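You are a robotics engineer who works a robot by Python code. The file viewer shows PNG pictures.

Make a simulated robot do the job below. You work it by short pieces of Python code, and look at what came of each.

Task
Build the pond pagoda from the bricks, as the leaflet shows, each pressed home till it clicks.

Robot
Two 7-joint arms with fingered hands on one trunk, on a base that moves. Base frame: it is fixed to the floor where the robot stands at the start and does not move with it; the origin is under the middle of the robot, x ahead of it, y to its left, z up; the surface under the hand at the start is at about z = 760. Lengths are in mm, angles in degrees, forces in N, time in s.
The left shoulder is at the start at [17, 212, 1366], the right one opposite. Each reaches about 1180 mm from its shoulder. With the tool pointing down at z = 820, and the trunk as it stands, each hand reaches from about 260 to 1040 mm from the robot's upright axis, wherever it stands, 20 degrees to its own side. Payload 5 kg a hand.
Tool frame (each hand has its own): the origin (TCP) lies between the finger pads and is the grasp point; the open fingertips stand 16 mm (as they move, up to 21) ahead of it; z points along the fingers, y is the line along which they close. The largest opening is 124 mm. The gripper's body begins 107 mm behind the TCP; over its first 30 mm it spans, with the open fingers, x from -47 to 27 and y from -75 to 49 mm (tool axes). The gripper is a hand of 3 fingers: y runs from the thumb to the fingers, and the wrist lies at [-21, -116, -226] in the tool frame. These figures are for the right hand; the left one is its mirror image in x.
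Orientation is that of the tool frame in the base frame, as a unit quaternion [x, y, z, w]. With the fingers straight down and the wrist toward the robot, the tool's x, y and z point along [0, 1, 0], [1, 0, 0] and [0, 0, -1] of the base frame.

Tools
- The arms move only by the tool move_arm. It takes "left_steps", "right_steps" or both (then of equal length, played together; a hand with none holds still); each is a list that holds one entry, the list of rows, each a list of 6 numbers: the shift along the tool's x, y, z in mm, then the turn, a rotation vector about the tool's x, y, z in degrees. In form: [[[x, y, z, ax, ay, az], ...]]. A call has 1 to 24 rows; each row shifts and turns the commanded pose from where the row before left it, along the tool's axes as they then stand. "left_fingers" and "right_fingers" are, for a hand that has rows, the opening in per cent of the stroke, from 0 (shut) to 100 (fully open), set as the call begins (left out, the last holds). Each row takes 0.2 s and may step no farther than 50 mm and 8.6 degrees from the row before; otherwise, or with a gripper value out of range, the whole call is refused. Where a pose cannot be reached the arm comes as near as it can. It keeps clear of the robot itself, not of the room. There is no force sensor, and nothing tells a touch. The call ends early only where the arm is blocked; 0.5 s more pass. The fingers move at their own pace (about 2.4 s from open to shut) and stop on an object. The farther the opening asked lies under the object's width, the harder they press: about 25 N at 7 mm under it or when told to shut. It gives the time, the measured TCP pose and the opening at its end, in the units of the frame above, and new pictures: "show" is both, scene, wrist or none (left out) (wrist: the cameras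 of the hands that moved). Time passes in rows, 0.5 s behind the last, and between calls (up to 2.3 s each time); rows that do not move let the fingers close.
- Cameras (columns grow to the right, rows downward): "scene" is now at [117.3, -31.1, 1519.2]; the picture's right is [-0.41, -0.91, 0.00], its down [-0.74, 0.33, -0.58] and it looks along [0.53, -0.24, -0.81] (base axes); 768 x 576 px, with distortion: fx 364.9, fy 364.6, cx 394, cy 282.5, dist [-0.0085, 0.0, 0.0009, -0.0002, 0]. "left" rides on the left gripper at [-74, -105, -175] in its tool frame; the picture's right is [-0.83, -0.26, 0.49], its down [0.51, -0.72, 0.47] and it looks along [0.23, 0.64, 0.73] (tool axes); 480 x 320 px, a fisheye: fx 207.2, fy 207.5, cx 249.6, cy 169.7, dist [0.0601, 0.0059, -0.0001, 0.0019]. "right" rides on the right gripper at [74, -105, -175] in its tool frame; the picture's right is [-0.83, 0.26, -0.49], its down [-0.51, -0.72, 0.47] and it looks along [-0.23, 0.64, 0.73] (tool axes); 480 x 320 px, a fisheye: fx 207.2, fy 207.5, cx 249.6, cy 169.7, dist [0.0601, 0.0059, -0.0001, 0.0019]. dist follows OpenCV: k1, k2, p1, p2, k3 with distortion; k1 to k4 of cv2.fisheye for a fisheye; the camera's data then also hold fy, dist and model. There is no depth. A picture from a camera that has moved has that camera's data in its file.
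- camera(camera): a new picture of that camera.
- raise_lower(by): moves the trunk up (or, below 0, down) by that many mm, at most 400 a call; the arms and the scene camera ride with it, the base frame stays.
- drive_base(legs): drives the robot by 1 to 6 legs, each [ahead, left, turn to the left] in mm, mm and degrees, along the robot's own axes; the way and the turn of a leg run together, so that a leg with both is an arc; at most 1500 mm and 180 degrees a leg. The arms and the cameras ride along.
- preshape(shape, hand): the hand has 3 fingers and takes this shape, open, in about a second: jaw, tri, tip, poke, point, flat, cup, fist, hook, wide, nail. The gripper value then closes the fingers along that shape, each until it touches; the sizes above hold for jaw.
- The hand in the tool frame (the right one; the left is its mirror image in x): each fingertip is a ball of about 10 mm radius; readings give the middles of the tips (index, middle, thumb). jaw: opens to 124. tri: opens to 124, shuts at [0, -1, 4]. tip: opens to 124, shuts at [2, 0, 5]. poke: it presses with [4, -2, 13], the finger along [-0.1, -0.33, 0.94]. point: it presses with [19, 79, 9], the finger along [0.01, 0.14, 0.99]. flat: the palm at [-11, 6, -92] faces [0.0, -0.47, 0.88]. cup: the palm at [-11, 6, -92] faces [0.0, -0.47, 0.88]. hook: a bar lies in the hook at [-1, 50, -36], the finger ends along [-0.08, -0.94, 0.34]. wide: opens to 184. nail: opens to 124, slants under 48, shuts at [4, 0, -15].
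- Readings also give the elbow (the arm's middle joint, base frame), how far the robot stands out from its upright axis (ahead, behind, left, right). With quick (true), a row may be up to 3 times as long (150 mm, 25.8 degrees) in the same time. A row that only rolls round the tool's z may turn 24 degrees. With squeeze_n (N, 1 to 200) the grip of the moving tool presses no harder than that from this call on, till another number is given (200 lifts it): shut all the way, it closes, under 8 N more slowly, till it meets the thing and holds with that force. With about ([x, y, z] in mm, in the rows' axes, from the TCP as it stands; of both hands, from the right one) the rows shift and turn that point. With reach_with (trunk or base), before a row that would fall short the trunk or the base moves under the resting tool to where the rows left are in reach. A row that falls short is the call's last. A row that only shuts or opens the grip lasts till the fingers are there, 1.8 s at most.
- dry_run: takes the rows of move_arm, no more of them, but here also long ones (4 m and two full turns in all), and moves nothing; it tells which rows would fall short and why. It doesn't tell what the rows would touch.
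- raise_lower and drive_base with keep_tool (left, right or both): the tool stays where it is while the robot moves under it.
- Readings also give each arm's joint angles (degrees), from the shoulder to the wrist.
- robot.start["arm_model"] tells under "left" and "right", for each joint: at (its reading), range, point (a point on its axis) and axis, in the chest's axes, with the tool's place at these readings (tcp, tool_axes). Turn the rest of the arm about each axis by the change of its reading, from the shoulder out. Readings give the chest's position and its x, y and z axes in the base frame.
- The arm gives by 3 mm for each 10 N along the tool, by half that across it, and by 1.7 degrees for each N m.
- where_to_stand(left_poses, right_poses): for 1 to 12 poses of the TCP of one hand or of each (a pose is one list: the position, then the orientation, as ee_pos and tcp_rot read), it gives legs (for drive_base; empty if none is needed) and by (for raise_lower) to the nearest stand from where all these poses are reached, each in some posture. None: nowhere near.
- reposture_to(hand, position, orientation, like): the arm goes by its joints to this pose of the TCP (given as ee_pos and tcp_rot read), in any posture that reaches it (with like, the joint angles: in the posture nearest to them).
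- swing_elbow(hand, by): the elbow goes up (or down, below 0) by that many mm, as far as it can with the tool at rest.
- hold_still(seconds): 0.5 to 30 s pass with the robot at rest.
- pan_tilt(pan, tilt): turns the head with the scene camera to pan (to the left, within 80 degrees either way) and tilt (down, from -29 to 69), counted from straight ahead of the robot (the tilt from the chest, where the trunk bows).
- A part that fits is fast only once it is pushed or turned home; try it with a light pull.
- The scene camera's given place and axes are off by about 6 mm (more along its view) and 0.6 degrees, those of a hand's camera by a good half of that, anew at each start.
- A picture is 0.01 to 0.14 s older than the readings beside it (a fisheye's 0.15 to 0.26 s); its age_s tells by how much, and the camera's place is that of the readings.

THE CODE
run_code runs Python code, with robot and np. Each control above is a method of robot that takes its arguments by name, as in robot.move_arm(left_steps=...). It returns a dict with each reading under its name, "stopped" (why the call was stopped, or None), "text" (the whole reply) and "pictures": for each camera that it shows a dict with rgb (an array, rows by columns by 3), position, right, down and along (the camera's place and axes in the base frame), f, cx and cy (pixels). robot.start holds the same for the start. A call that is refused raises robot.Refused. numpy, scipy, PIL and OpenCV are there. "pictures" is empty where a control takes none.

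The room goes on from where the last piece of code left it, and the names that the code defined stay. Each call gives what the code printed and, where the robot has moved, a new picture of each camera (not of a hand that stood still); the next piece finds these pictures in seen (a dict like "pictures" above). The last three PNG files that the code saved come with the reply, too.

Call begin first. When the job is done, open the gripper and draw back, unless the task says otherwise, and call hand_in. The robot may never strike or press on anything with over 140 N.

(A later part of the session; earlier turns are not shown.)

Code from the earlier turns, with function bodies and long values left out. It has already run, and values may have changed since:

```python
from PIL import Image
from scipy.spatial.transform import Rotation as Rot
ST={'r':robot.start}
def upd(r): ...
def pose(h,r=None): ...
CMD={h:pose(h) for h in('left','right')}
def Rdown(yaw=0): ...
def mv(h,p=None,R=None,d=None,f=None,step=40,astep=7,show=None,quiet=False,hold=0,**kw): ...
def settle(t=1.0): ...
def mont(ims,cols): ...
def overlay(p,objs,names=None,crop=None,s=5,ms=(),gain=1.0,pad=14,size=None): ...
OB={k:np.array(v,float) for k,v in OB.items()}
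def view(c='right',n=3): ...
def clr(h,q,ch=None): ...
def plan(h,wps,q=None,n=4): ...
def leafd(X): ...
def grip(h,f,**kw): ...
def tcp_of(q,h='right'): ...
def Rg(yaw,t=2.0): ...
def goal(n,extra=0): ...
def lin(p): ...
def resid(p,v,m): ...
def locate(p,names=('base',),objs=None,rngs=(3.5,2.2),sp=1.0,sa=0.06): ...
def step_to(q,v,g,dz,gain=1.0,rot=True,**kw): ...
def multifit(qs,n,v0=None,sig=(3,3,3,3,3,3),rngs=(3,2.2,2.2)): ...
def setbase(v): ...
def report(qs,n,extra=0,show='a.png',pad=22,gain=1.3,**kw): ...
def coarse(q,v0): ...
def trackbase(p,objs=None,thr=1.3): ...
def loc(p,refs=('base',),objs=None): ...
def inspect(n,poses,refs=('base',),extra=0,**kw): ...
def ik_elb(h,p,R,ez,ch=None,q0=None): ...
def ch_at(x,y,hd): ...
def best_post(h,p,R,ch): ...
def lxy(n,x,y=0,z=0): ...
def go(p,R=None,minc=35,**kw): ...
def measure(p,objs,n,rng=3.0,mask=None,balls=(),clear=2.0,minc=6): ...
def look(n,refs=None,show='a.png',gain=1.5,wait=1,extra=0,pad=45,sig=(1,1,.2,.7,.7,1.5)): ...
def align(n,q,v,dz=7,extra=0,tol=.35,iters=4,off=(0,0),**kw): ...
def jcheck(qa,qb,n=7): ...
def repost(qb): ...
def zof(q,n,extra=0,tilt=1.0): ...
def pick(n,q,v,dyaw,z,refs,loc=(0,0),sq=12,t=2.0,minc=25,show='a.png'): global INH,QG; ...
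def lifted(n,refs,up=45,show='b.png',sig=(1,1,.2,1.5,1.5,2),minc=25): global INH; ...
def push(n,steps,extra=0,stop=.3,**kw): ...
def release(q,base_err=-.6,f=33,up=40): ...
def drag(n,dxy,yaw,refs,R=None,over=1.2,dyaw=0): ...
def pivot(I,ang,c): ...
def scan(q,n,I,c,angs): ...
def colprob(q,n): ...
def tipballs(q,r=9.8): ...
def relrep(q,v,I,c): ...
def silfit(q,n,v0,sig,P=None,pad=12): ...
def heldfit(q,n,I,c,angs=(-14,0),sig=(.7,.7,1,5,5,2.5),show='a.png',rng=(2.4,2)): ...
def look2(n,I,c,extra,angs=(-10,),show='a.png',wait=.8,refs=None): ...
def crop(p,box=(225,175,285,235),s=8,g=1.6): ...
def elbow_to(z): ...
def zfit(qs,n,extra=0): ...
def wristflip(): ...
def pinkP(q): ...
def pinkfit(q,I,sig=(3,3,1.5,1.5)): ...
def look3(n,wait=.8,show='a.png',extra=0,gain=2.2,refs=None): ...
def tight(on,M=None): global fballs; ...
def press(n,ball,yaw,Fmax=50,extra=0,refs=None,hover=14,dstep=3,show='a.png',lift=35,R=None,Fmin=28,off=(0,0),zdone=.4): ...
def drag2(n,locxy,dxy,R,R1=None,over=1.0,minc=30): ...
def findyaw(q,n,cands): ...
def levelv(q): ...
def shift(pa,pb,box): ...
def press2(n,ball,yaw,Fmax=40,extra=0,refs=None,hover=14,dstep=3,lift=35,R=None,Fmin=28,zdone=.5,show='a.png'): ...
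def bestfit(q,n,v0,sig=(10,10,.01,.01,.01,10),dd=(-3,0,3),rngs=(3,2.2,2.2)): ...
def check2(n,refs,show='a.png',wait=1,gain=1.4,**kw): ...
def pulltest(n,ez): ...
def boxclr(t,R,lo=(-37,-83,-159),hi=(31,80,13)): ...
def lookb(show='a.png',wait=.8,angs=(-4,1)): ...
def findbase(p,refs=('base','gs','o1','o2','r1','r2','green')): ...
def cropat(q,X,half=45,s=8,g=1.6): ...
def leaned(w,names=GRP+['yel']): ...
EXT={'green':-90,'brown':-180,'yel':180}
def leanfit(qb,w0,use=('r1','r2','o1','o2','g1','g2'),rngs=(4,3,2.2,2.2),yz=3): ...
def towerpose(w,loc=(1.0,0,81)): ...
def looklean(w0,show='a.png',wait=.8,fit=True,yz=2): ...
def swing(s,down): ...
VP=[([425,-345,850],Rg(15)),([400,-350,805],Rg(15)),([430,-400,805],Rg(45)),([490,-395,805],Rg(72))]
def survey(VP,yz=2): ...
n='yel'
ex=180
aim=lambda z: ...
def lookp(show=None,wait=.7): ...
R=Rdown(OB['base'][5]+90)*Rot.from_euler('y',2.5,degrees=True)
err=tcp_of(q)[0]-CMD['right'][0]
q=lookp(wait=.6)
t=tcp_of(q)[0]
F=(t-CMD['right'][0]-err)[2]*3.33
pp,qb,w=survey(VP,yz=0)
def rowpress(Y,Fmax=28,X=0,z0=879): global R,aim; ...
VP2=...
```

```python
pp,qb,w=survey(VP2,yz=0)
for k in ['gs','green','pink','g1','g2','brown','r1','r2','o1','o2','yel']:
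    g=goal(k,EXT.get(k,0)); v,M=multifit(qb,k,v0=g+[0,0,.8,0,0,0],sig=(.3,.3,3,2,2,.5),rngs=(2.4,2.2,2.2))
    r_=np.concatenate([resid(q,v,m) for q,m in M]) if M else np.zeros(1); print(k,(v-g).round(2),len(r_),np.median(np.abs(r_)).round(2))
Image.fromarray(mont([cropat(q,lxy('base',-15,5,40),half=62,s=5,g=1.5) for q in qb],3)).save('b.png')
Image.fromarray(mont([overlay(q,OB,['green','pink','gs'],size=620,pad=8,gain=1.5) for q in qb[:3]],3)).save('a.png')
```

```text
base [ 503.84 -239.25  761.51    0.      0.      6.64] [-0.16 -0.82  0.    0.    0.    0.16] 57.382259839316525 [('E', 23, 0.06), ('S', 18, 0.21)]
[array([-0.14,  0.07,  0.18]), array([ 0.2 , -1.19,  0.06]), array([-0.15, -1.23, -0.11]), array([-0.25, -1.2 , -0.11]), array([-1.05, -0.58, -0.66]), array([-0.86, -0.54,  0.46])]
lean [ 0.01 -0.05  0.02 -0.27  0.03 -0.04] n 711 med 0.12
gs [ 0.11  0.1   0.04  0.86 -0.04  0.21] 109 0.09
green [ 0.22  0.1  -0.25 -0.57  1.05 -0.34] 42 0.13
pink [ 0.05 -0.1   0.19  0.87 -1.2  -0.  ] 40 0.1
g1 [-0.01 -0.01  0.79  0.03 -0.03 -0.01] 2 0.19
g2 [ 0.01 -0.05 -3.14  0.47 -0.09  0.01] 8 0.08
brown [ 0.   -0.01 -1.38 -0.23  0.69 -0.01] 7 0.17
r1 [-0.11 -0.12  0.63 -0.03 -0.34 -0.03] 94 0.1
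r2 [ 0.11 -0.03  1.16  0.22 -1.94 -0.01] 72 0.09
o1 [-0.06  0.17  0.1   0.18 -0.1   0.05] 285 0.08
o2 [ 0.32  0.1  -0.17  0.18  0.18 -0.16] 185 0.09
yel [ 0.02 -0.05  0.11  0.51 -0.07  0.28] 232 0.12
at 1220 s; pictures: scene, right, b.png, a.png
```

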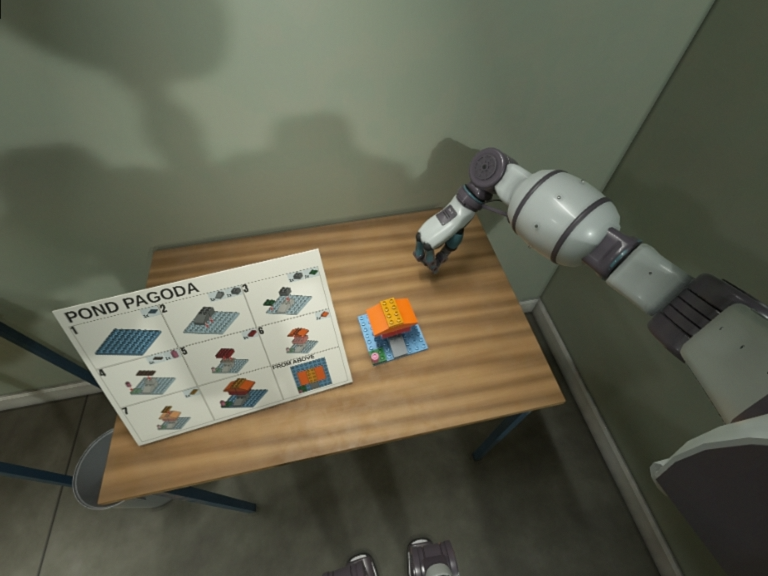

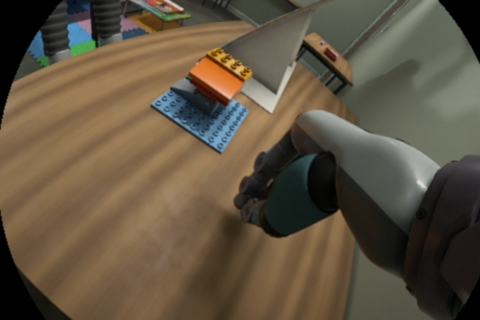

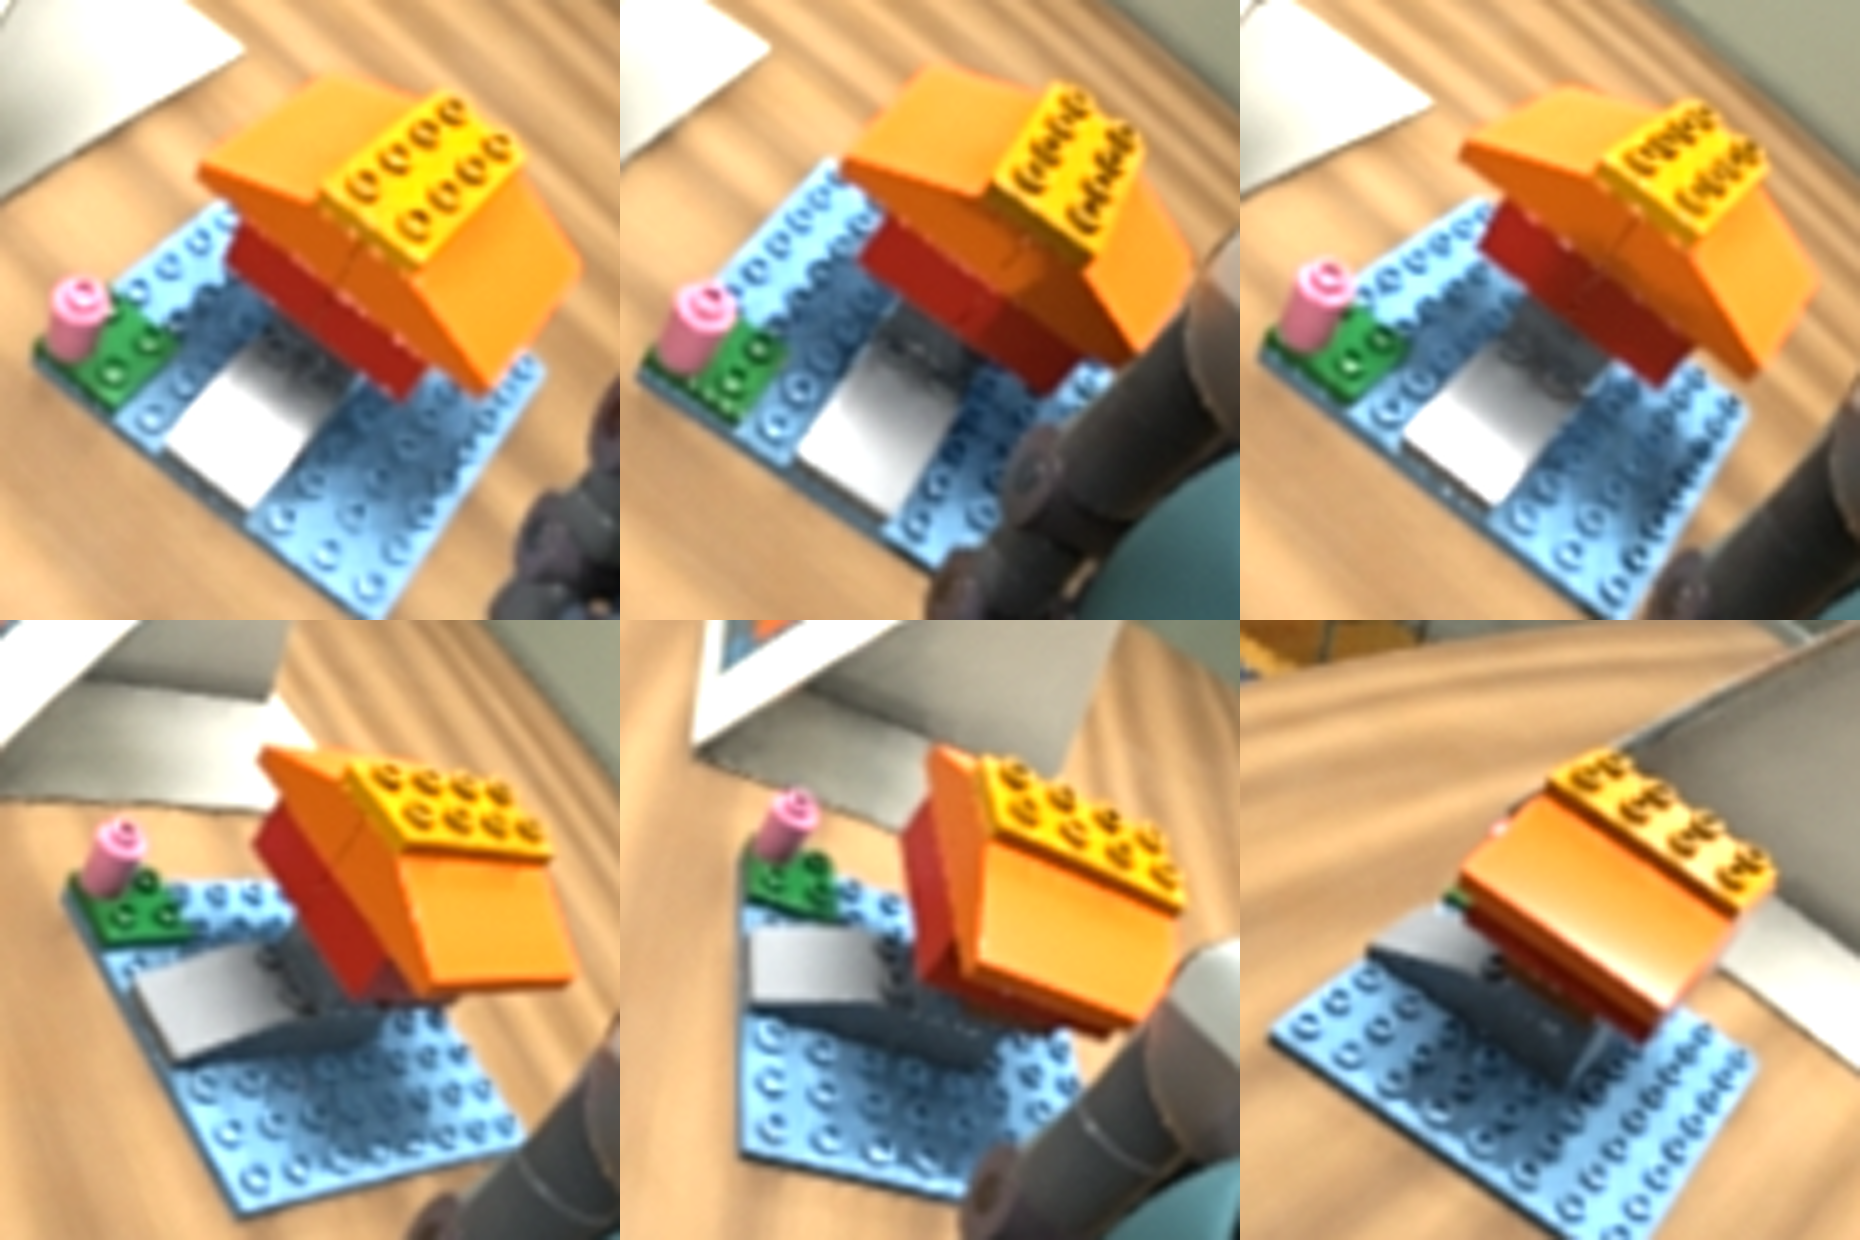

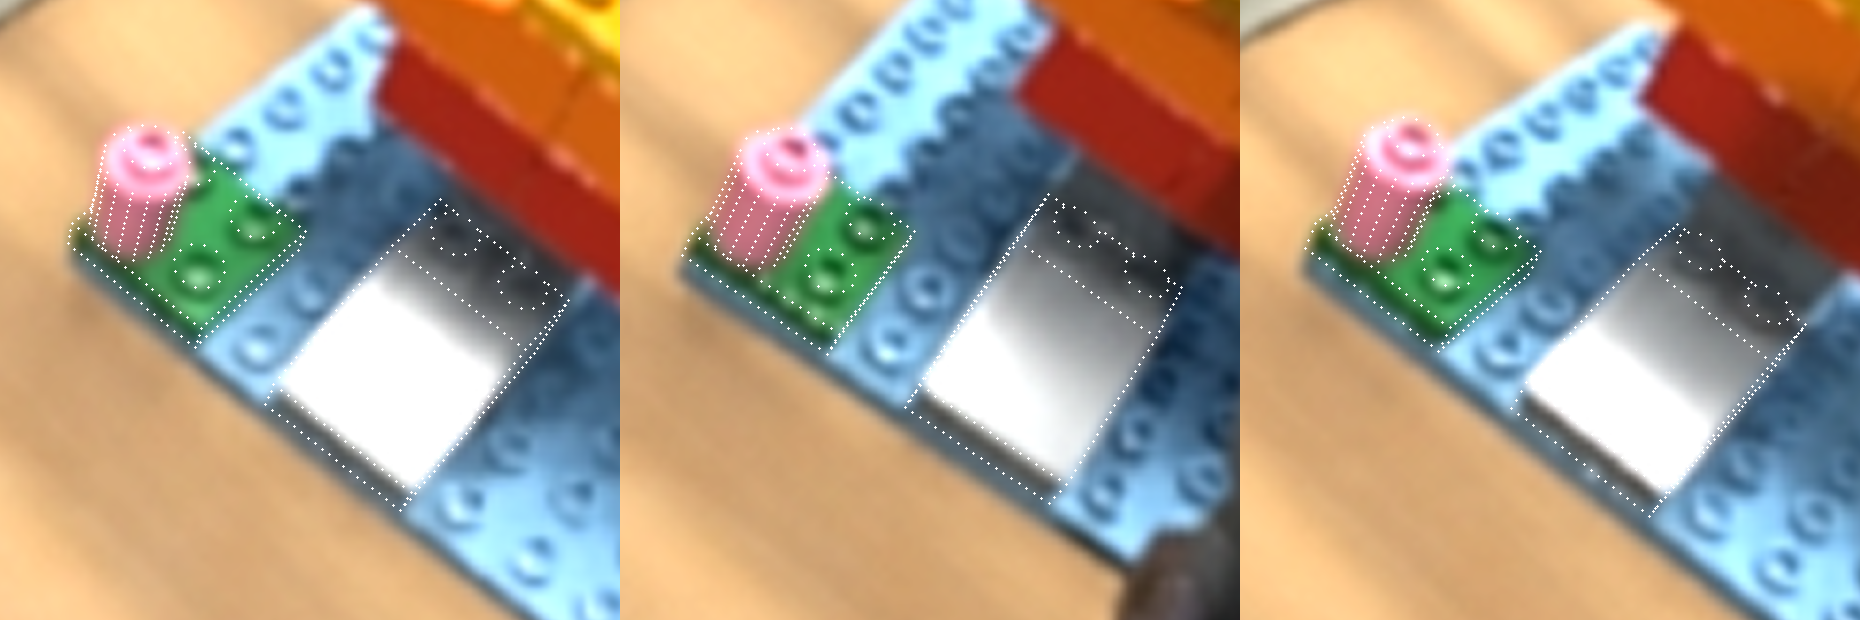

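```python
go([620,-420,900],Rg(70),step=25,quiet=True)
go([470,-480,930],Rg(25),step=25,quiet=True)
r=grip('right',100); r=settle(1); print(r['right_width'])
plan('right',[([400,-520,960],Rg(25))])
go([400,-520,960],Rg(25),step=25,quiet=True)
settle(2); r=robot.camera(camera='scene'); p=r['pictures']['scene']
Image.fromarray(crop(p,(40,235,450,460),s=4,g=1.2)).save('a.png')
print(clr('left',ST['r']['left_joint angles']),ST['r']['text'])
```

```text
(236, 'fing', 'wall', 207, 'table', 276) [191.6, -721.8, 1105.0]
    (303, 'fing', 'wall', 102, 'table', 335) [38.6, -825.5, 1258.7]
122.1
[ 400. -520.  960.] q [ 11. 105. -40. 136.  26. -21.  60.] e 0.0 elb [  44. -823. 1462.] end (352, 'fing', 'wall', 102, 'table', 363) worst (318, 'fing')
    (349, 'fing', 'wall', 103, 'table', 365) [54.6, -822.1, 1474.8]
(149, 'fing', 'wall', 514, 'table', None) t: 1230.6
left_ee_pos: [300.8, 405.2, 949.1]
left_tcp_rot: [0.558, 0.801, 0.178, 0.123]
left_width: 0.0
left_shape: fist
left_fingertips: [[-7.6, -5.6, -68.6], [14.0, -8.0, -69.6], [-26.9, 20.0, -23.1]]
left_joint angles: [-58.0, 36.7, 39.1, 137.6, 0.8, -30.3, 57.9]
left_elbow: [-327.1, 370.3, 1205.4]
right_ee_pos: [399.6, -516.6, 962.4]
right_tcp_rot: [0.536, 0.844, 0.013, 0.012]
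right_width: 122.1
right_shape: tri
right_fingertips: [[12.7, 70.8, 3.7], [-11.2, 70.7, 4.8], [-0.5, -71.4, 1.6]]
right_joint angles: [4.7, 105.6, -35.6, 136.3, 21.8, -21.2, 65.1]
right_elbow: [54.3, -820.8, 1471.9]
trunk travel left (down, up): [-546.0, 17.0]
robot x, y, heading: [-5.1, -144.0, 0.5]
stands out: [498.0, 402.0, 627.0, 768.0]
chest position: [-9.1, -144.3, 1371.5]
chest axes: [[0.9847, 0.0072, -0.1739], [-0.0073, 1.0, 0.0], [0.1739, 0.0013, 0.9848]]
head pan, tilt: [-12.1, 54.9]
at 1231 s; pictures: scene, right, a.png
```

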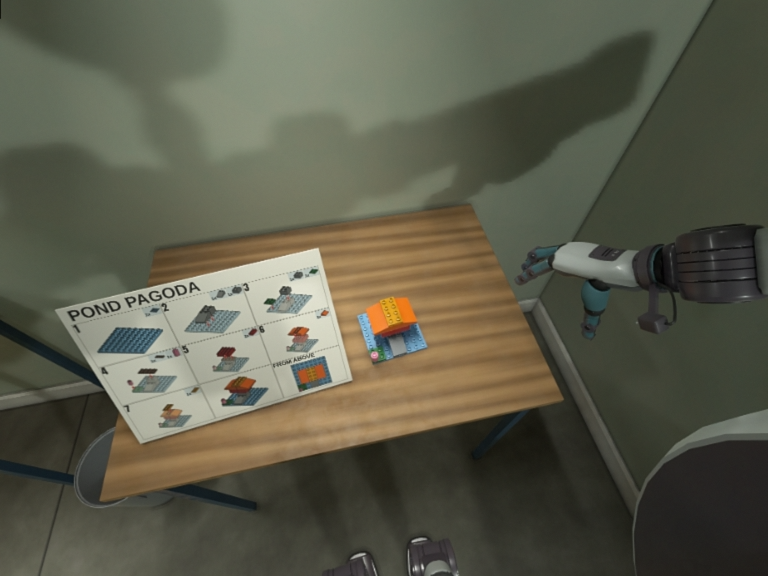

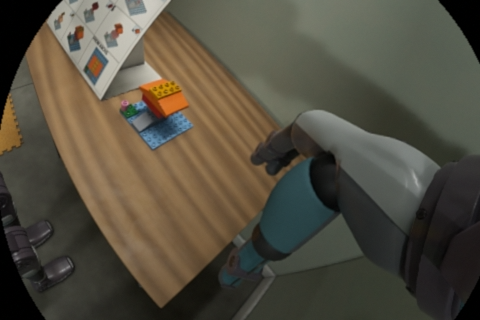

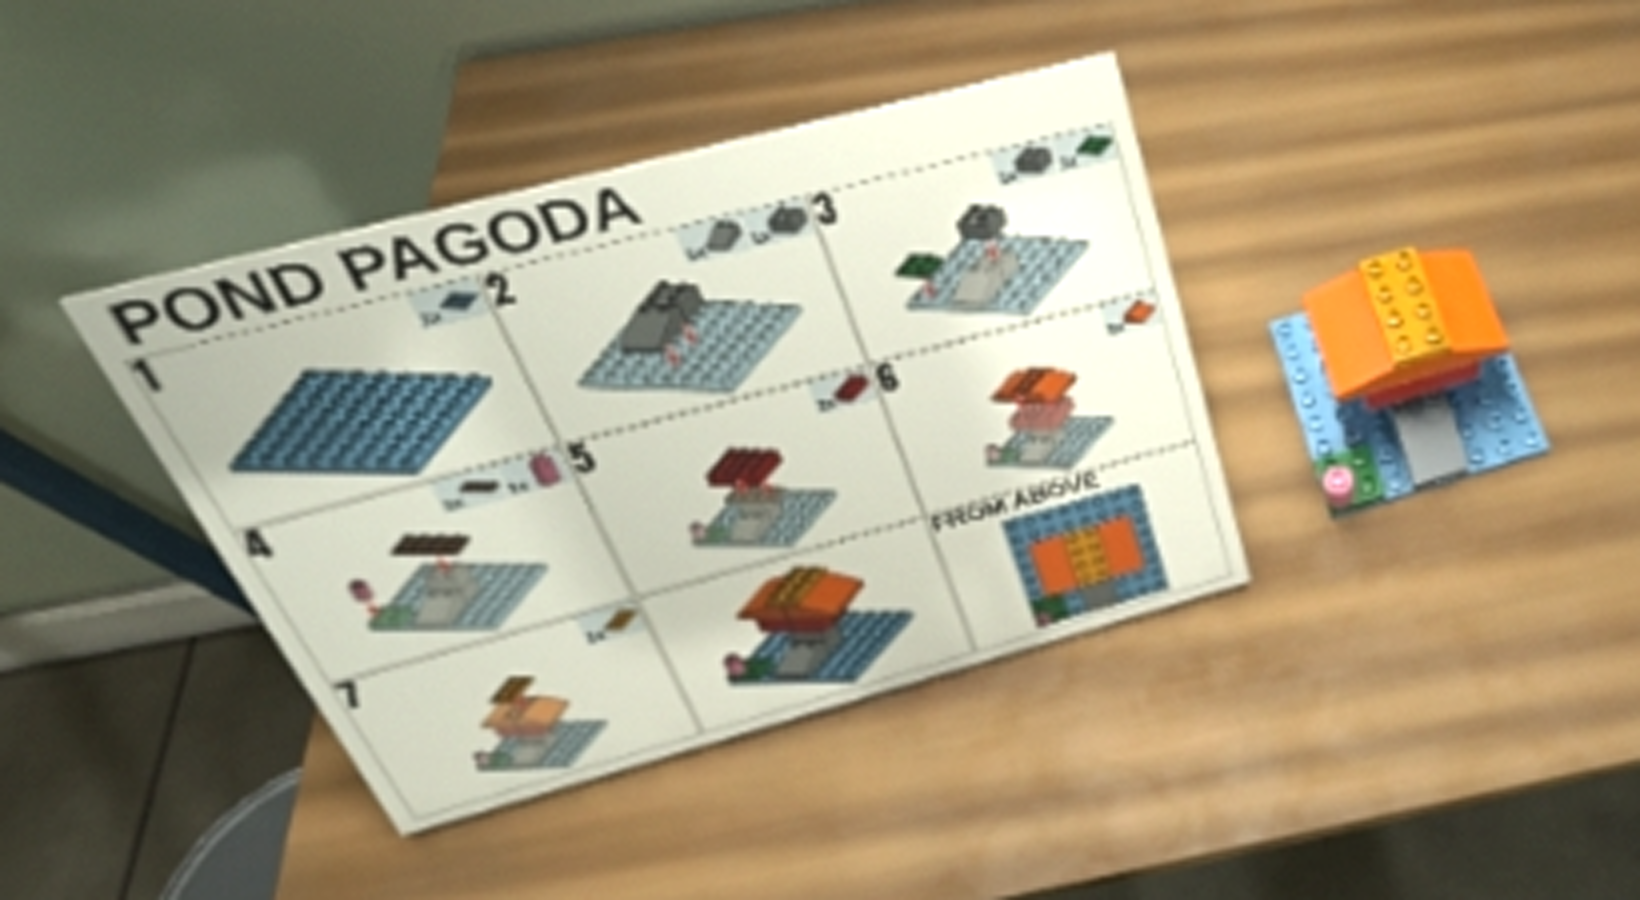

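```python
r=upd(robot.preshape(shape='jaw',hand='left')); r=settle(2); print(r['left_width'],r['right_width'],r['left_ee_pos'],clr('left',r['left_joint angles']))
p=view(); q=locate(p,['base','gs','green'],sp=2); print(q['e'],q['stat'])
Image.fromarray(overlay(q,OB,['base','gs','green','pink','r1','o1','o2','yel'],size=900,pad=8,gain=1.3)).save('a.png')
```

```text
117.7 122.1 [300.8, 405.2, 949.1] (149, 'fing', 'wall', 514, 'table', None)
[-0.06 -0.51 -0.64 -0.01  0.   -0.  ] [('base', 9, 0.08), ('baseS', 9, 0.31), ('gs', 5, 0.07), ('gsS', 2, 0.3), ('greenS', 2, 0.3)]
at 1235 s; pictures: scene, left, a.png
```

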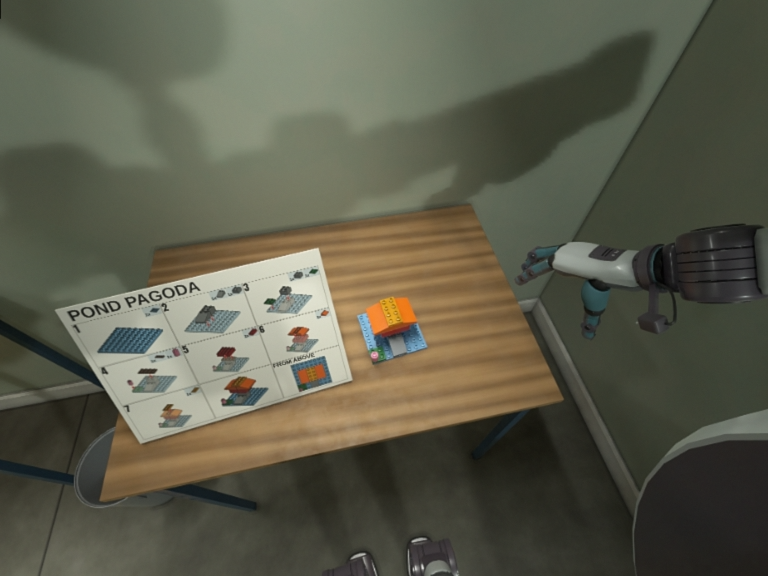

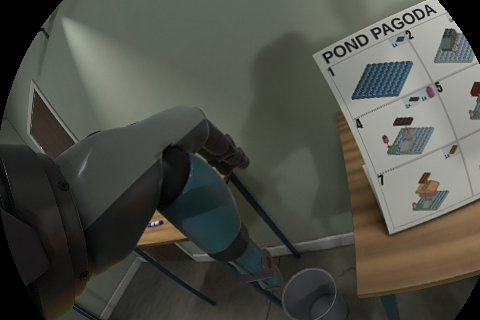

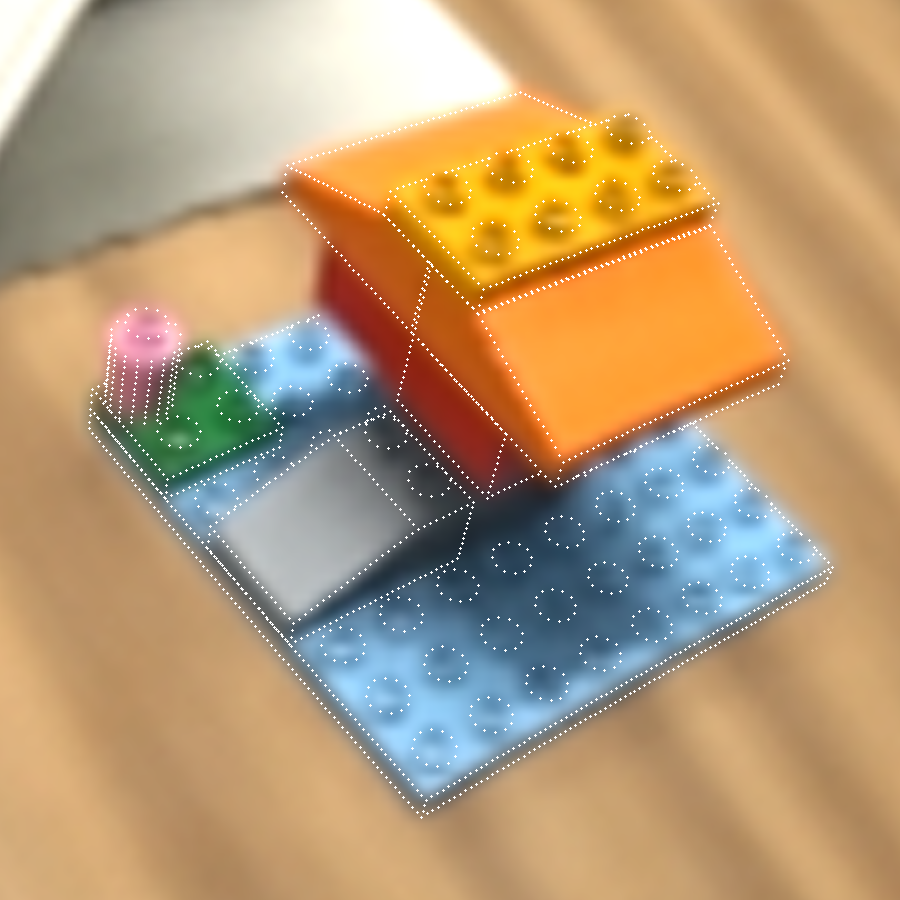

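Request:
hand_in()

```text
Handed in.
```

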